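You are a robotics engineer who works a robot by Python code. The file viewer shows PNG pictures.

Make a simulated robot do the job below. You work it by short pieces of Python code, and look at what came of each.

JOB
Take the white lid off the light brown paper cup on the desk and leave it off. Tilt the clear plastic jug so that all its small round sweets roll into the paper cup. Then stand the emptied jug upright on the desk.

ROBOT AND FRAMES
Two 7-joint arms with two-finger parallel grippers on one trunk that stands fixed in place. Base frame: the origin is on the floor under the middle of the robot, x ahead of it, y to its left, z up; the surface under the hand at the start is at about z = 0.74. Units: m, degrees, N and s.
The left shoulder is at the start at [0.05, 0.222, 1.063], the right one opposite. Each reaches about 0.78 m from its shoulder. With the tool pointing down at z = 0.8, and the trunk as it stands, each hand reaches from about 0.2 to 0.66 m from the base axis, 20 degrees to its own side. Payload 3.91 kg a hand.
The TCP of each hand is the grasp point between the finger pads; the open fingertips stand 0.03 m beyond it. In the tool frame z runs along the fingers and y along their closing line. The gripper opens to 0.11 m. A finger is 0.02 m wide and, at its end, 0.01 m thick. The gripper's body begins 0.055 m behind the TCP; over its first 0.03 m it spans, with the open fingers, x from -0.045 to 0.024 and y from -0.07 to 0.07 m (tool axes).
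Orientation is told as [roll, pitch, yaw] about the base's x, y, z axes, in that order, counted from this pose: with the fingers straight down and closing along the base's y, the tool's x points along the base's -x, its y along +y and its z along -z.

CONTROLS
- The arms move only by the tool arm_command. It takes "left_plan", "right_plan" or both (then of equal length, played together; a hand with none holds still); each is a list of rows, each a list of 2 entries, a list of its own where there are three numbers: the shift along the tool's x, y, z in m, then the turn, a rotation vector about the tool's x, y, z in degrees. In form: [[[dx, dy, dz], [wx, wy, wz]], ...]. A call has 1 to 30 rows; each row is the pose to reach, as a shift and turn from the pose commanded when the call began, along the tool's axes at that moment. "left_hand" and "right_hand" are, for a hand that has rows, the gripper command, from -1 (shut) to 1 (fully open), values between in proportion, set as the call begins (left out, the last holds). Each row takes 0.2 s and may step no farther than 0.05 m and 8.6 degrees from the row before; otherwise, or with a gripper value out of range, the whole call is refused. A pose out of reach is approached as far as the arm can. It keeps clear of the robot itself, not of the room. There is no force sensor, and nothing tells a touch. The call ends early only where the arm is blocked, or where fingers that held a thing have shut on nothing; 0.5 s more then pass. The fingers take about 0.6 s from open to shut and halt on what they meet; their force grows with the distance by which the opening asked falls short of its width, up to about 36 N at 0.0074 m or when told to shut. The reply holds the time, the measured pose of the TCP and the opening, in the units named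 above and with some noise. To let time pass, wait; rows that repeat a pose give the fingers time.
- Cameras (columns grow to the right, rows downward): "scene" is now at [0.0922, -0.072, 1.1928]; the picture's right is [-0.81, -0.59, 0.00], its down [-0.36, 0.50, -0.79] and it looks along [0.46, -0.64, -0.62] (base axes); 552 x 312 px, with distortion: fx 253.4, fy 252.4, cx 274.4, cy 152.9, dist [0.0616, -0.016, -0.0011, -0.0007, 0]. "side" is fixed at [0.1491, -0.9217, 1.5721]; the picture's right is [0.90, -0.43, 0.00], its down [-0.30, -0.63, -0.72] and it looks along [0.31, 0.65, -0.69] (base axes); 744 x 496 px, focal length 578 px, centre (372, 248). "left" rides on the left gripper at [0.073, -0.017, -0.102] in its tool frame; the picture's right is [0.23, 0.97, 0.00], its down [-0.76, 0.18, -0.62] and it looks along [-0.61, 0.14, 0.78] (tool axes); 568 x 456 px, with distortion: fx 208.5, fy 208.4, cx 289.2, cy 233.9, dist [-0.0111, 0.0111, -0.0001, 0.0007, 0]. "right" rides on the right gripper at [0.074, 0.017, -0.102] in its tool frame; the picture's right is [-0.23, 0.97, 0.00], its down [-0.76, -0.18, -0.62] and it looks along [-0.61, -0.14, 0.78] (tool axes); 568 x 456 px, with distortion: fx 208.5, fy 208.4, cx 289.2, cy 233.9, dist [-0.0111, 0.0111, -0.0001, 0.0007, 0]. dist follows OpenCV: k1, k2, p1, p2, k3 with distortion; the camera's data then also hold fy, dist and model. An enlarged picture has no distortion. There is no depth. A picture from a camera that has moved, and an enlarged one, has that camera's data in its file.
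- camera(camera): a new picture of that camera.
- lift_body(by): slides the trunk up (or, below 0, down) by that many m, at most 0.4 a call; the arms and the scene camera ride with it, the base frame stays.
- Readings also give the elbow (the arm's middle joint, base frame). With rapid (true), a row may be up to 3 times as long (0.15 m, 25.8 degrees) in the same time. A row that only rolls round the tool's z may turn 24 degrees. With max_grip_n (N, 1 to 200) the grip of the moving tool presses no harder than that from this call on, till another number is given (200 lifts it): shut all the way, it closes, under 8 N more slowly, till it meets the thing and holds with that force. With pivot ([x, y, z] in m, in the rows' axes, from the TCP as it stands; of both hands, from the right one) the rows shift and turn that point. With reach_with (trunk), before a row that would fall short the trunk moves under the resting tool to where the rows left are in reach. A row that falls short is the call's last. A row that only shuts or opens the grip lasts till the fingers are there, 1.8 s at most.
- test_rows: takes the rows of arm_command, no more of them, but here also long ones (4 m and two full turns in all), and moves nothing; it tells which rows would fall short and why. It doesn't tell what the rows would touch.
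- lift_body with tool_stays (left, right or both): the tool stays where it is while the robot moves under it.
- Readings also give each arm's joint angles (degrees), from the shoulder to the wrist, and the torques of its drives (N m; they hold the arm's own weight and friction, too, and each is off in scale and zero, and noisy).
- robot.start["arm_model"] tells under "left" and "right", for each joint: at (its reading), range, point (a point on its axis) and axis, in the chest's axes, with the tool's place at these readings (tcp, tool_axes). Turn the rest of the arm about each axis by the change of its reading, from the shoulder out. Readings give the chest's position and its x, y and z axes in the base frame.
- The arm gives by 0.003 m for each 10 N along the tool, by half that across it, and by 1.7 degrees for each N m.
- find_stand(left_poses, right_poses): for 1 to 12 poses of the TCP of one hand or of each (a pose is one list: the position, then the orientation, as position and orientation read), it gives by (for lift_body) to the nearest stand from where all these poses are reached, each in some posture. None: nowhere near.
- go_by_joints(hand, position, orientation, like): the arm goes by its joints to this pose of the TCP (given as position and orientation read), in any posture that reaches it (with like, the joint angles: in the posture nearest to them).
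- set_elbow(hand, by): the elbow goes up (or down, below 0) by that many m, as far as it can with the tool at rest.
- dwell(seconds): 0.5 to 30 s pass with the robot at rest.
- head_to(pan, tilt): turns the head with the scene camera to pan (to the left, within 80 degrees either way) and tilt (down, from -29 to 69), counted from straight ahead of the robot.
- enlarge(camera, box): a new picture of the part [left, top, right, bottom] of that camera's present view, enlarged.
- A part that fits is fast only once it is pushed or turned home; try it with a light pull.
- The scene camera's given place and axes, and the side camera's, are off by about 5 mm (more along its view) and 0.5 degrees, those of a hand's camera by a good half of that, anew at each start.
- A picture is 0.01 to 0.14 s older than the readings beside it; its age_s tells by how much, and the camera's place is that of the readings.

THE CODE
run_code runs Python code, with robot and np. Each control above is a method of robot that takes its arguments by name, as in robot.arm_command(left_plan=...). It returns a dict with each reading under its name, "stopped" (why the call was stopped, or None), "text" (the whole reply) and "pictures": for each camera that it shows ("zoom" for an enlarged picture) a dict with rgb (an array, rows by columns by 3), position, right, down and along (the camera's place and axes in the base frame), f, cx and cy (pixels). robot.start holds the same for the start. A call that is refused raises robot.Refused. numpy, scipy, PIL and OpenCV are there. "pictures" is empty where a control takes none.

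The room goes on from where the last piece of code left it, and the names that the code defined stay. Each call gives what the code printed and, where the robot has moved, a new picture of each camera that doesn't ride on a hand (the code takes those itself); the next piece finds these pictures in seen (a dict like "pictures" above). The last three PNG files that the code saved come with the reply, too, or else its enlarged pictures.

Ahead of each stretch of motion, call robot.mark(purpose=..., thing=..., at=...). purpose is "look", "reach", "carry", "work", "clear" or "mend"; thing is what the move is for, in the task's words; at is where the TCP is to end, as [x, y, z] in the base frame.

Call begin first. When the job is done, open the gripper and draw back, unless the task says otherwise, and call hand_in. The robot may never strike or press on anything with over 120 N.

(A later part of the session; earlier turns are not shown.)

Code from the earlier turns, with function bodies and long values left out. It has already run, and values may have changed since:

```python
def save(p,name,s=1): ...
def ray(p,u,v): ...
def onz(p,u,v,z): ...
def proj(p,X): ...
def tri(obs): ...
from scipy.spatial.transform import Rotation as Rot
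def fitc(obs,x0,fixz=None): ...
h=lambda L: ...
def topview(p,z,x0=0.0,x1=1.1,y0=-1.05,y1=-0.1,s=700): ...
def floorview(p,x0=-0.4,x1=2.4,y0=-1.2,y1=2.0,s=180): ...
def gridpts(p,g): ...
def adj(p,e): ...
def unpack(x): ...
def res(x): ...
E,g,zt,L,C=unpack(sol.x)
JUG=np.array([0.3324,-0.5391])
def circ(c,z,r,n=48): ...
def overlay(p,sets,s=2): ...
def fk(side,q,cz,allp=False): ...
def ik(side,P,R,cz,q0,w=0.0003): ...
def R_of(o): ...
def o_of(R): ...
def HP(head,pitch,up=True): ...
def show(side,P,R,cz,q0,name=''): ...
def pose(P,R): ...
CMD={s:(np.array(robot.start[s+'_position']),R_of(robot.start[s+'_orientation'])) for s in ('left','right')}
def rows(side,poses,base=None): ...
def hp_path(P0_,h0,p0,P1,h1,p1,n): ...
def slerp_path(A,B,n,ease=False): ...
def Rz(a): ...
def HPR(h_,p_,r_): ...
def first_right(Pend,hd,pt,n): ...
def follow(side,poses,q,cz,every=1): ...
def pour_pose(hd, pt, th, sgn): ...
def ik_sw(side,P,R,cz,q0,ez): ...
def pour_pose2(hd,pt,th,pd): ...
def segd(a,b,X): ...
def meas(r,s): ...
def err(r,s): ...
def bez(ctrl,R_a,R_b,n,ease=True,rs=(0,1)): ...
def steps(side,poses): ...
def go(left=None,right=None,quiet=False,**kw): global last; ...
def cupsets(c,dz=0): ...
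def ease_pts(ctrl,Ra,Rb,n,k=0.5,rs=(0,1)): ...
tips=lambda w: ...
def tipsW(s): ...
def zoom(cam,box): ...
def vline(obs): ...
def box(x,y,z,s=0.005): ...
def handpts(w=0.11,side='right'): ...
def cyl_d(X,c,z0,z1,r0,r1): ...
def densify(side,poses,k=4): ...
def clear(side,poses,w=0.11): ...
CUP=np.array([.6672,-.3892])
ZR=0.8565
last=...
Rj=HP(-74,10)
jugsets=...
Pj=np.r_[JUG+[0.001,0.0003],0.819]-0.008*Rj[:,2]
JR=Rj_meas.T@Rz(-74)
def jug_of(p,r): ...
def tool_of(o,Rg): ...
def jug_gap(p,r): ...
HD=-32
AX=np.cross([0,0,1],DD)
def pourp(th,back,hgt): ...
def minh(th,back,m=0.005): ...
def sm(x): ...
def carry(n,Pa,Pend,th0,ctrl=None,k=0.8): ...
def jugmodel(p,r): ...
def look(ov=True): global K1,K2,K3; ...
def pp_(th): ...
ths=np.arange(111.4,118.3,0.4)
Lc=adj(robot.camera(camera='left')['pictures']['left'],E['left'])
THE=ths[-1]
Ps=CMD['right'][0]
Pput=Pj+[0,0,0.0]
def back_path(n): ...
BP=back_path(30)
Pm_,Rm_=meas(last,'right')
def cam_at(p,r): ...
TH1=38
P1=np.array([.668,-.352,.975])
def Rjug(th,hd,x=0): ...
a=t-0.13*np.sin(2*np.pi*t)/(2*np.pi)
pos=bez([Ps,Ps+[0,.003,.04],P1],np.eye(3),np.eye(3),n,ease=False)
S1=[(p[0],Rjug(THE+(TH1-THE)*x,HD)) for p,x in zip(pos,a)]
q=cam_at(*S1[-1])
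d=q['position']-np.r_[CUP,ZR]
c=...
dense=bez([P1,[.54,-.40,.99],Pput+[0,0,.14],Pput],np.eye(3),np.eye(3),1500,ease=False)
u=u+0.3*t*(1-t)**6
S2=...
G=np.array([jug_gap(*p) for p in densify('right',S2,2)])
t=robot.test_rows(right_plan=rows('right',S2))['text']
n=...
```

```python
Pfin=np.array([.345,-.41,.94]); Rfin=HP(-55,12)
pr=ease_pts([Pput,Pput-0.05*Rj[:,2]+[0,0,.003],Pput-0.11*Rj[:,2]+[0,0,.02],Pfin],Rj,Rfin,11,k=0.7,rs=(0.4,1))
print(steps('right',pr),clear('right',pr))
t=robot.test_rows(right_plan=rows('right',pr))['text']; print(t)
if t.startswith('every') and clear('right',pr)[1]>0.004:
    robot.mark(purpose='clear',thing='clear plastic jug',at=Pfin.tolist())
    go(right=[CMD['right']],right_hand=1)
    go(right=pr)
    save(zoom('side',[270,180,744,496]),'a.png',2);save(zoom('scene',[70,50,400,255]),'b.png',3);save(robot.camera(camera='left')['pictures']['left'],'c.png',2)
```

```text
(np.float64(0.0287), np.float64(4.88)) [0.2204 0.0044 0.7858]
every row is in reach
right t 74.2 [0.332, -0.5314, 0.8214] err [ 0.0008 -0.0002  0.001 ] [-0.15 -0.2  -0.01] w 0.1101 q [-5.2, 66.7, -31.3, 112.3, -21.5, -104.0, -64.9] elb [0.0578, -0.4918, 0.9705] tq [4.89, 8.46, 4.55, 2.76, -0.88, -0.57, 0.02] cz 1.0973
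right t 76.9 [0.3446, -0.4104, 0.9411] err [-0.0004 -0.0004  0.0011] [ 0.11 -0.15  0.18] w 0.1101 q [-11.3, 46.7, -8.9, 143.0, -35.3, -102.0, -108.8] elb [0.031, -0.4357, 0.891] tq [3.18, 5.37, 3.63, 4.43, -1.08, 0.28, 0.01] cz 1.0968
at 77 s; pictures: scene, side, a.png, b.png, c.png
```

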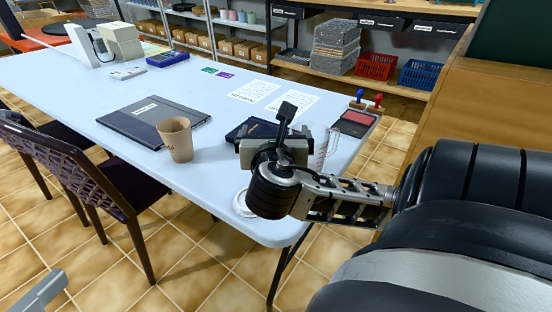

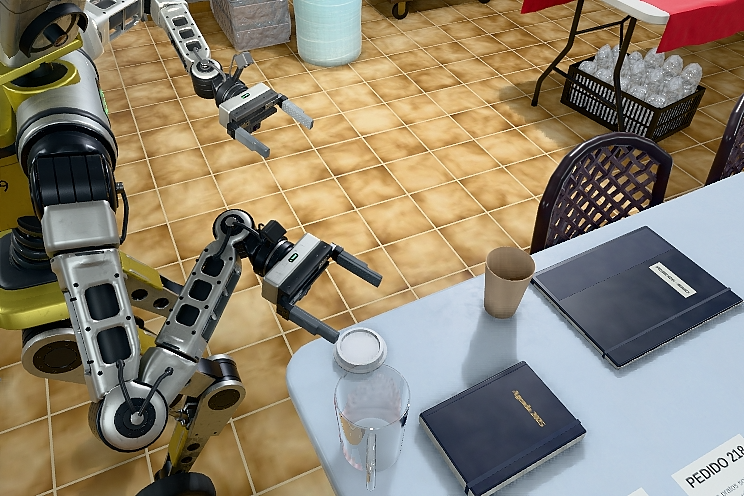

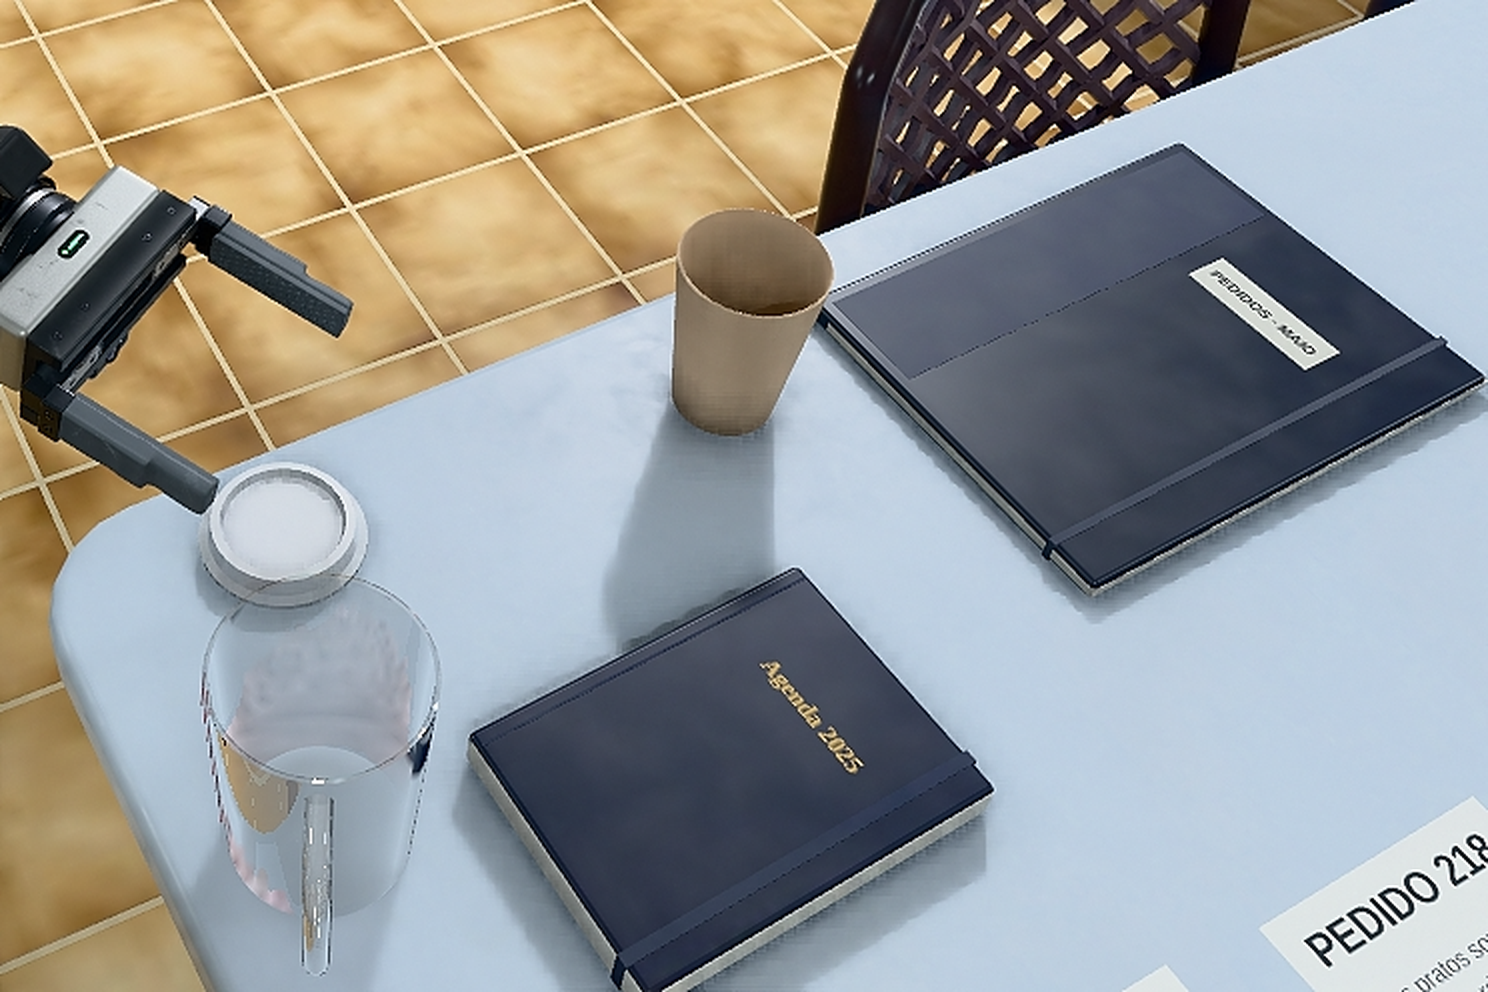

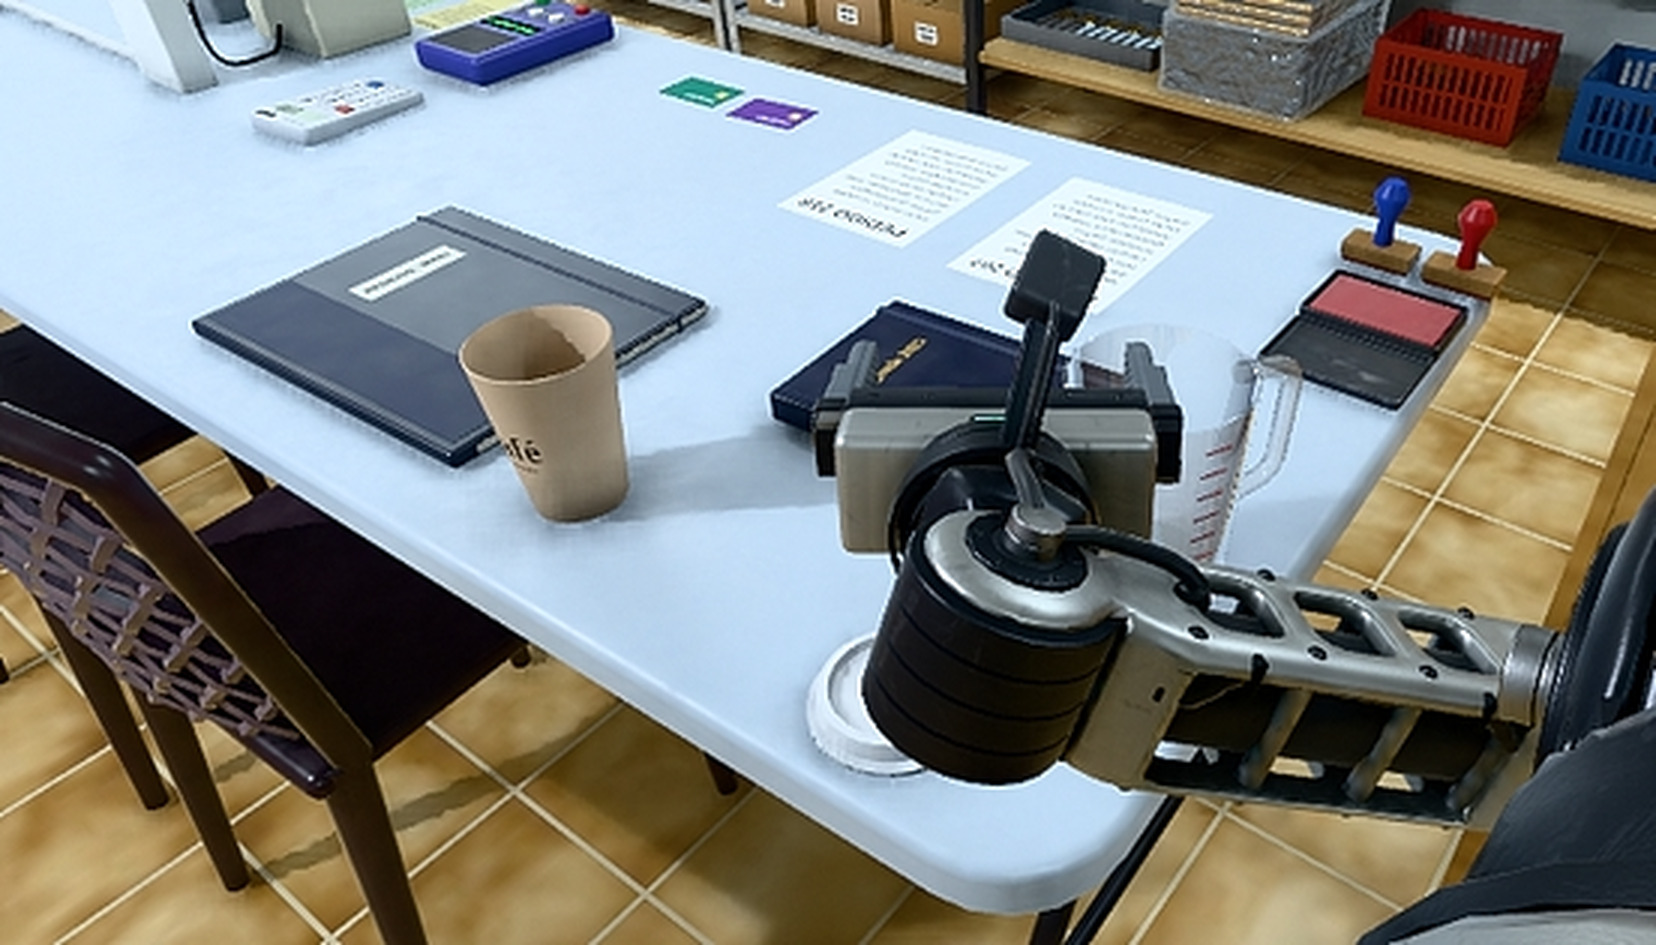

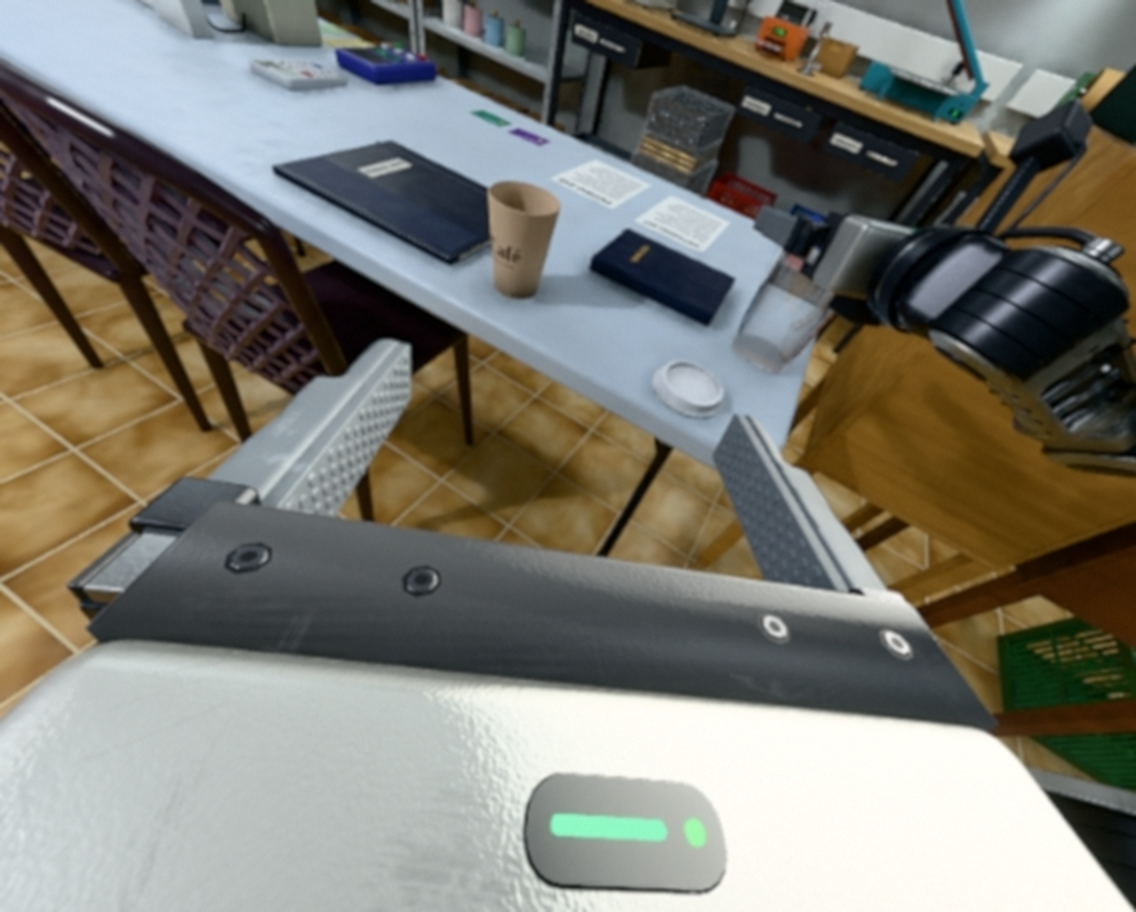

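```python
save(zoom('scene',[0,130,320,312]),'a.png',3);save(zoom('left',[150,140,400,300]),'b.png',2);save(robot.camera(camera='right')['pictures']['right'],'c.png',2)
print(clear('right',[CMD['right']]))
```

```text
[0.2204 0.0473 0.9075]
at 77 s; pictures: a.png, b.png, c.png
```

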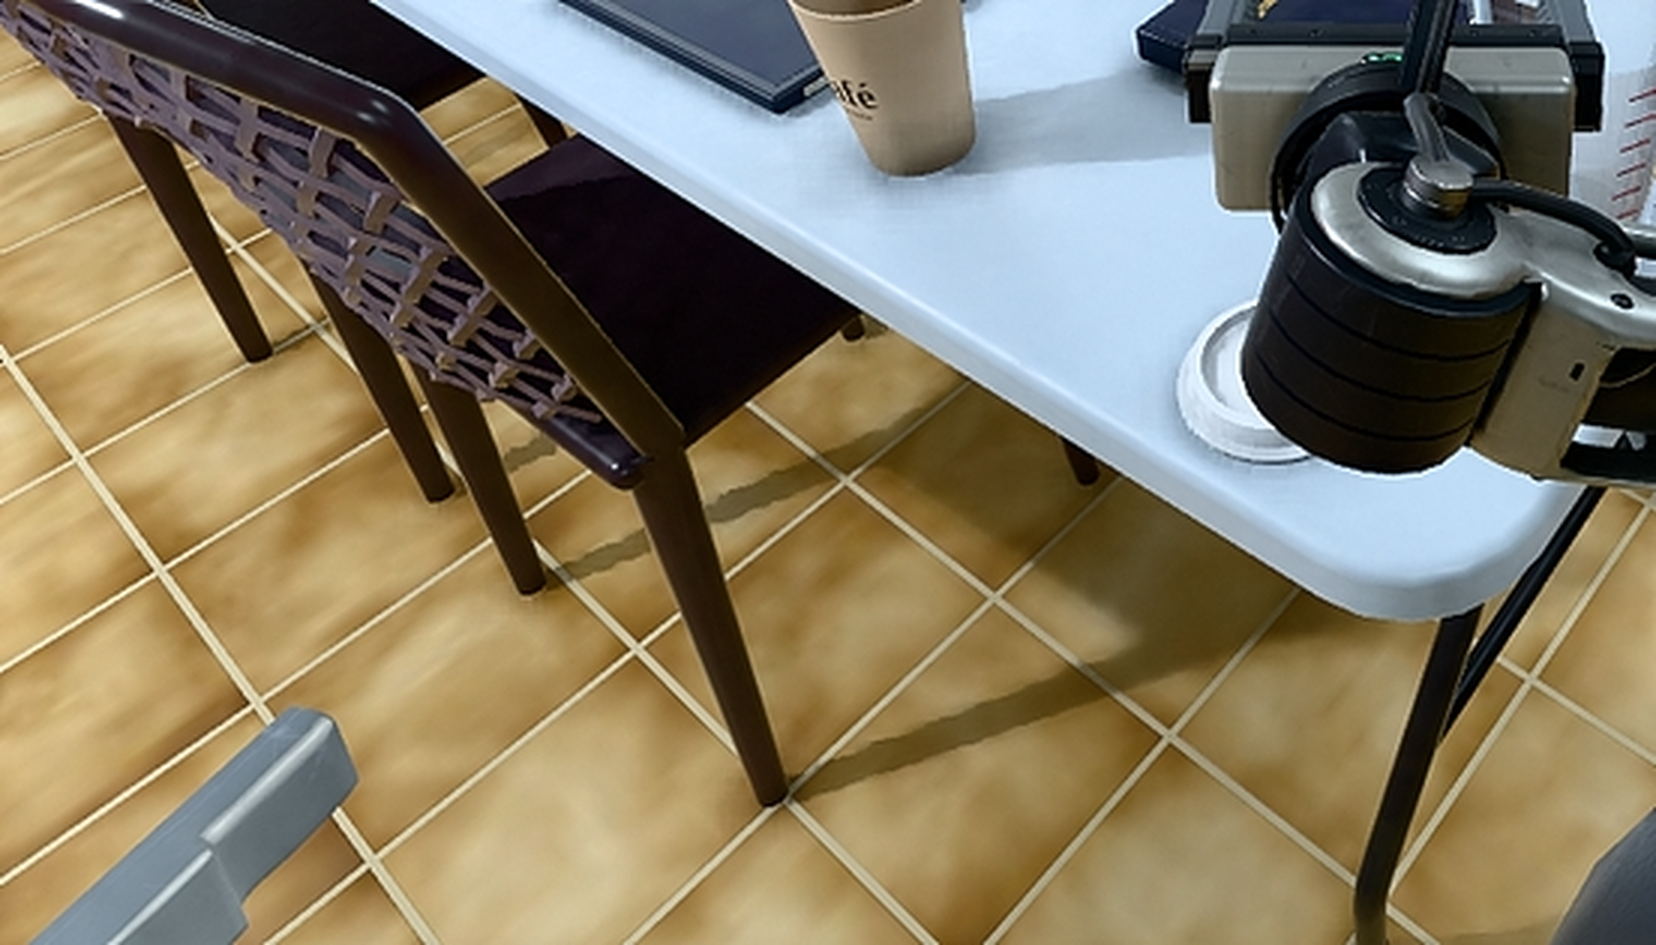

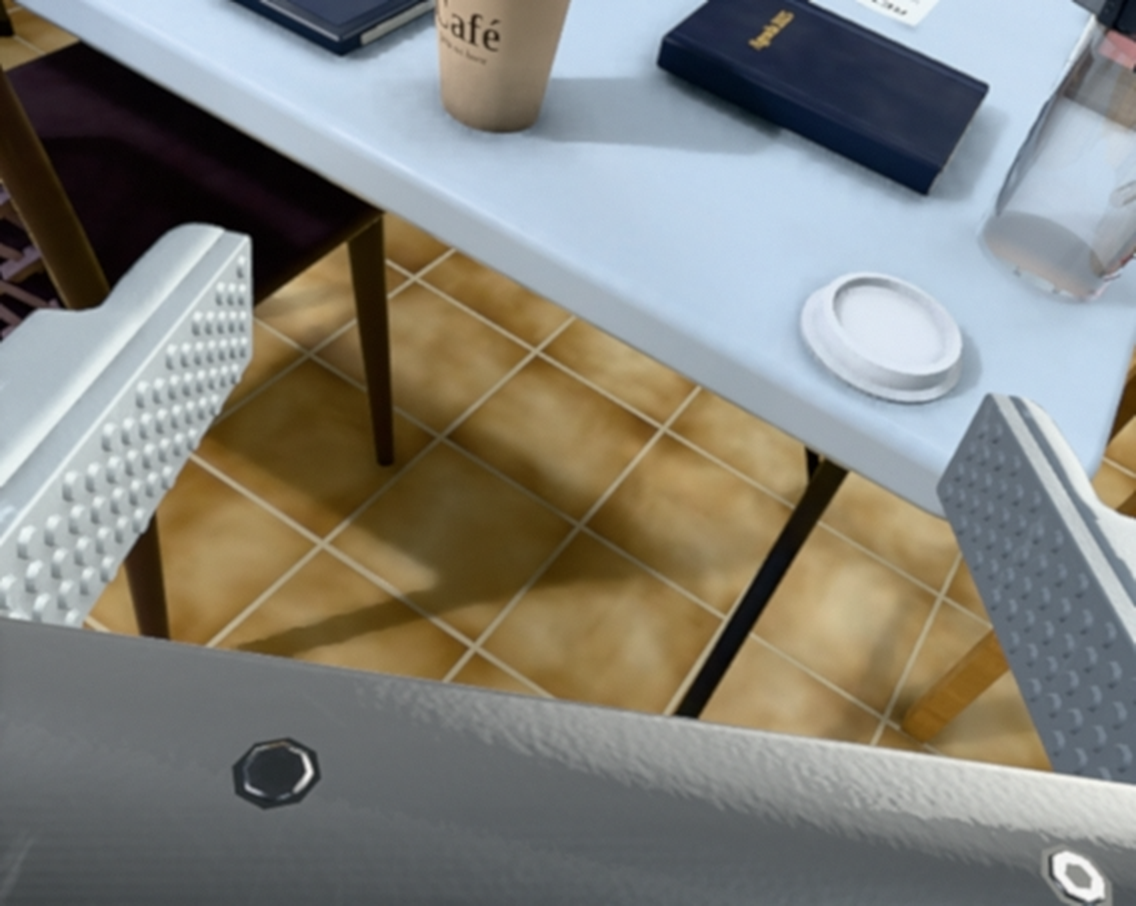

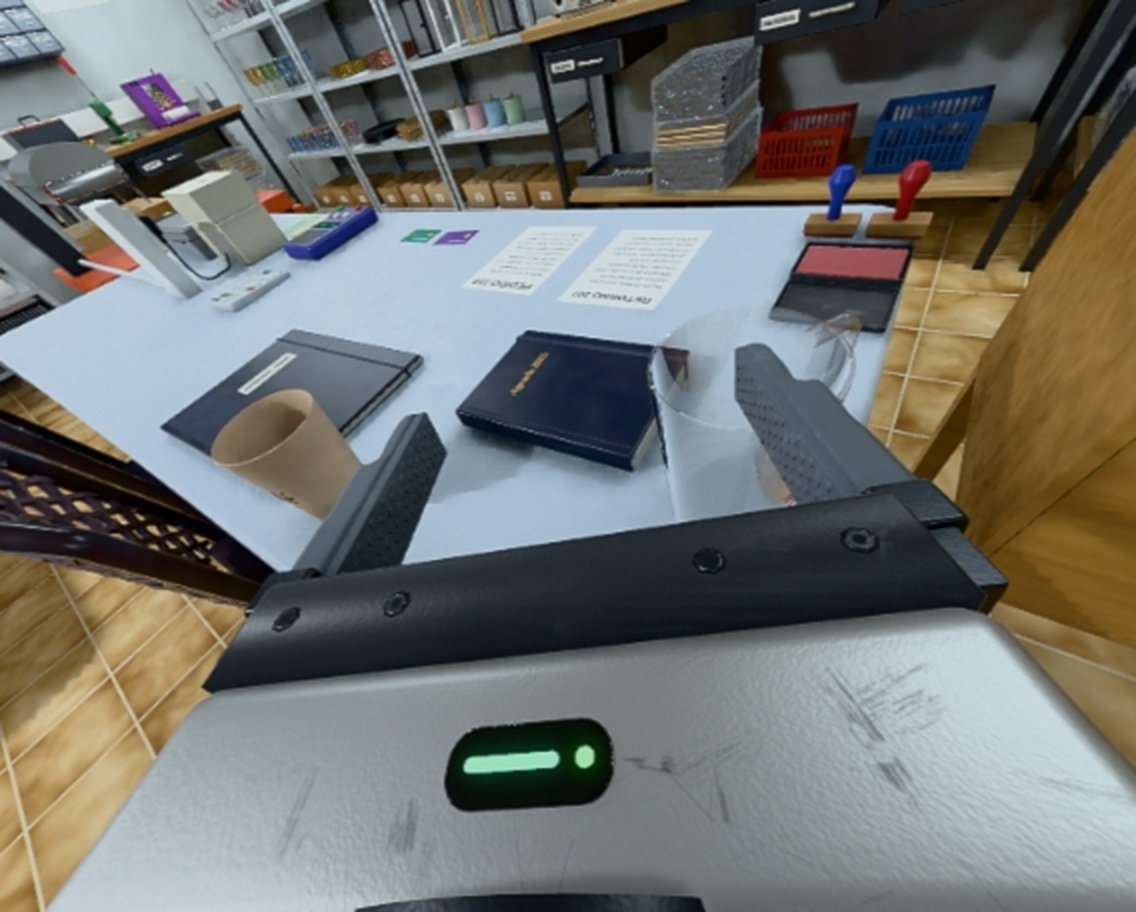

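Request:
hand_in()

```text
Handed in.
```

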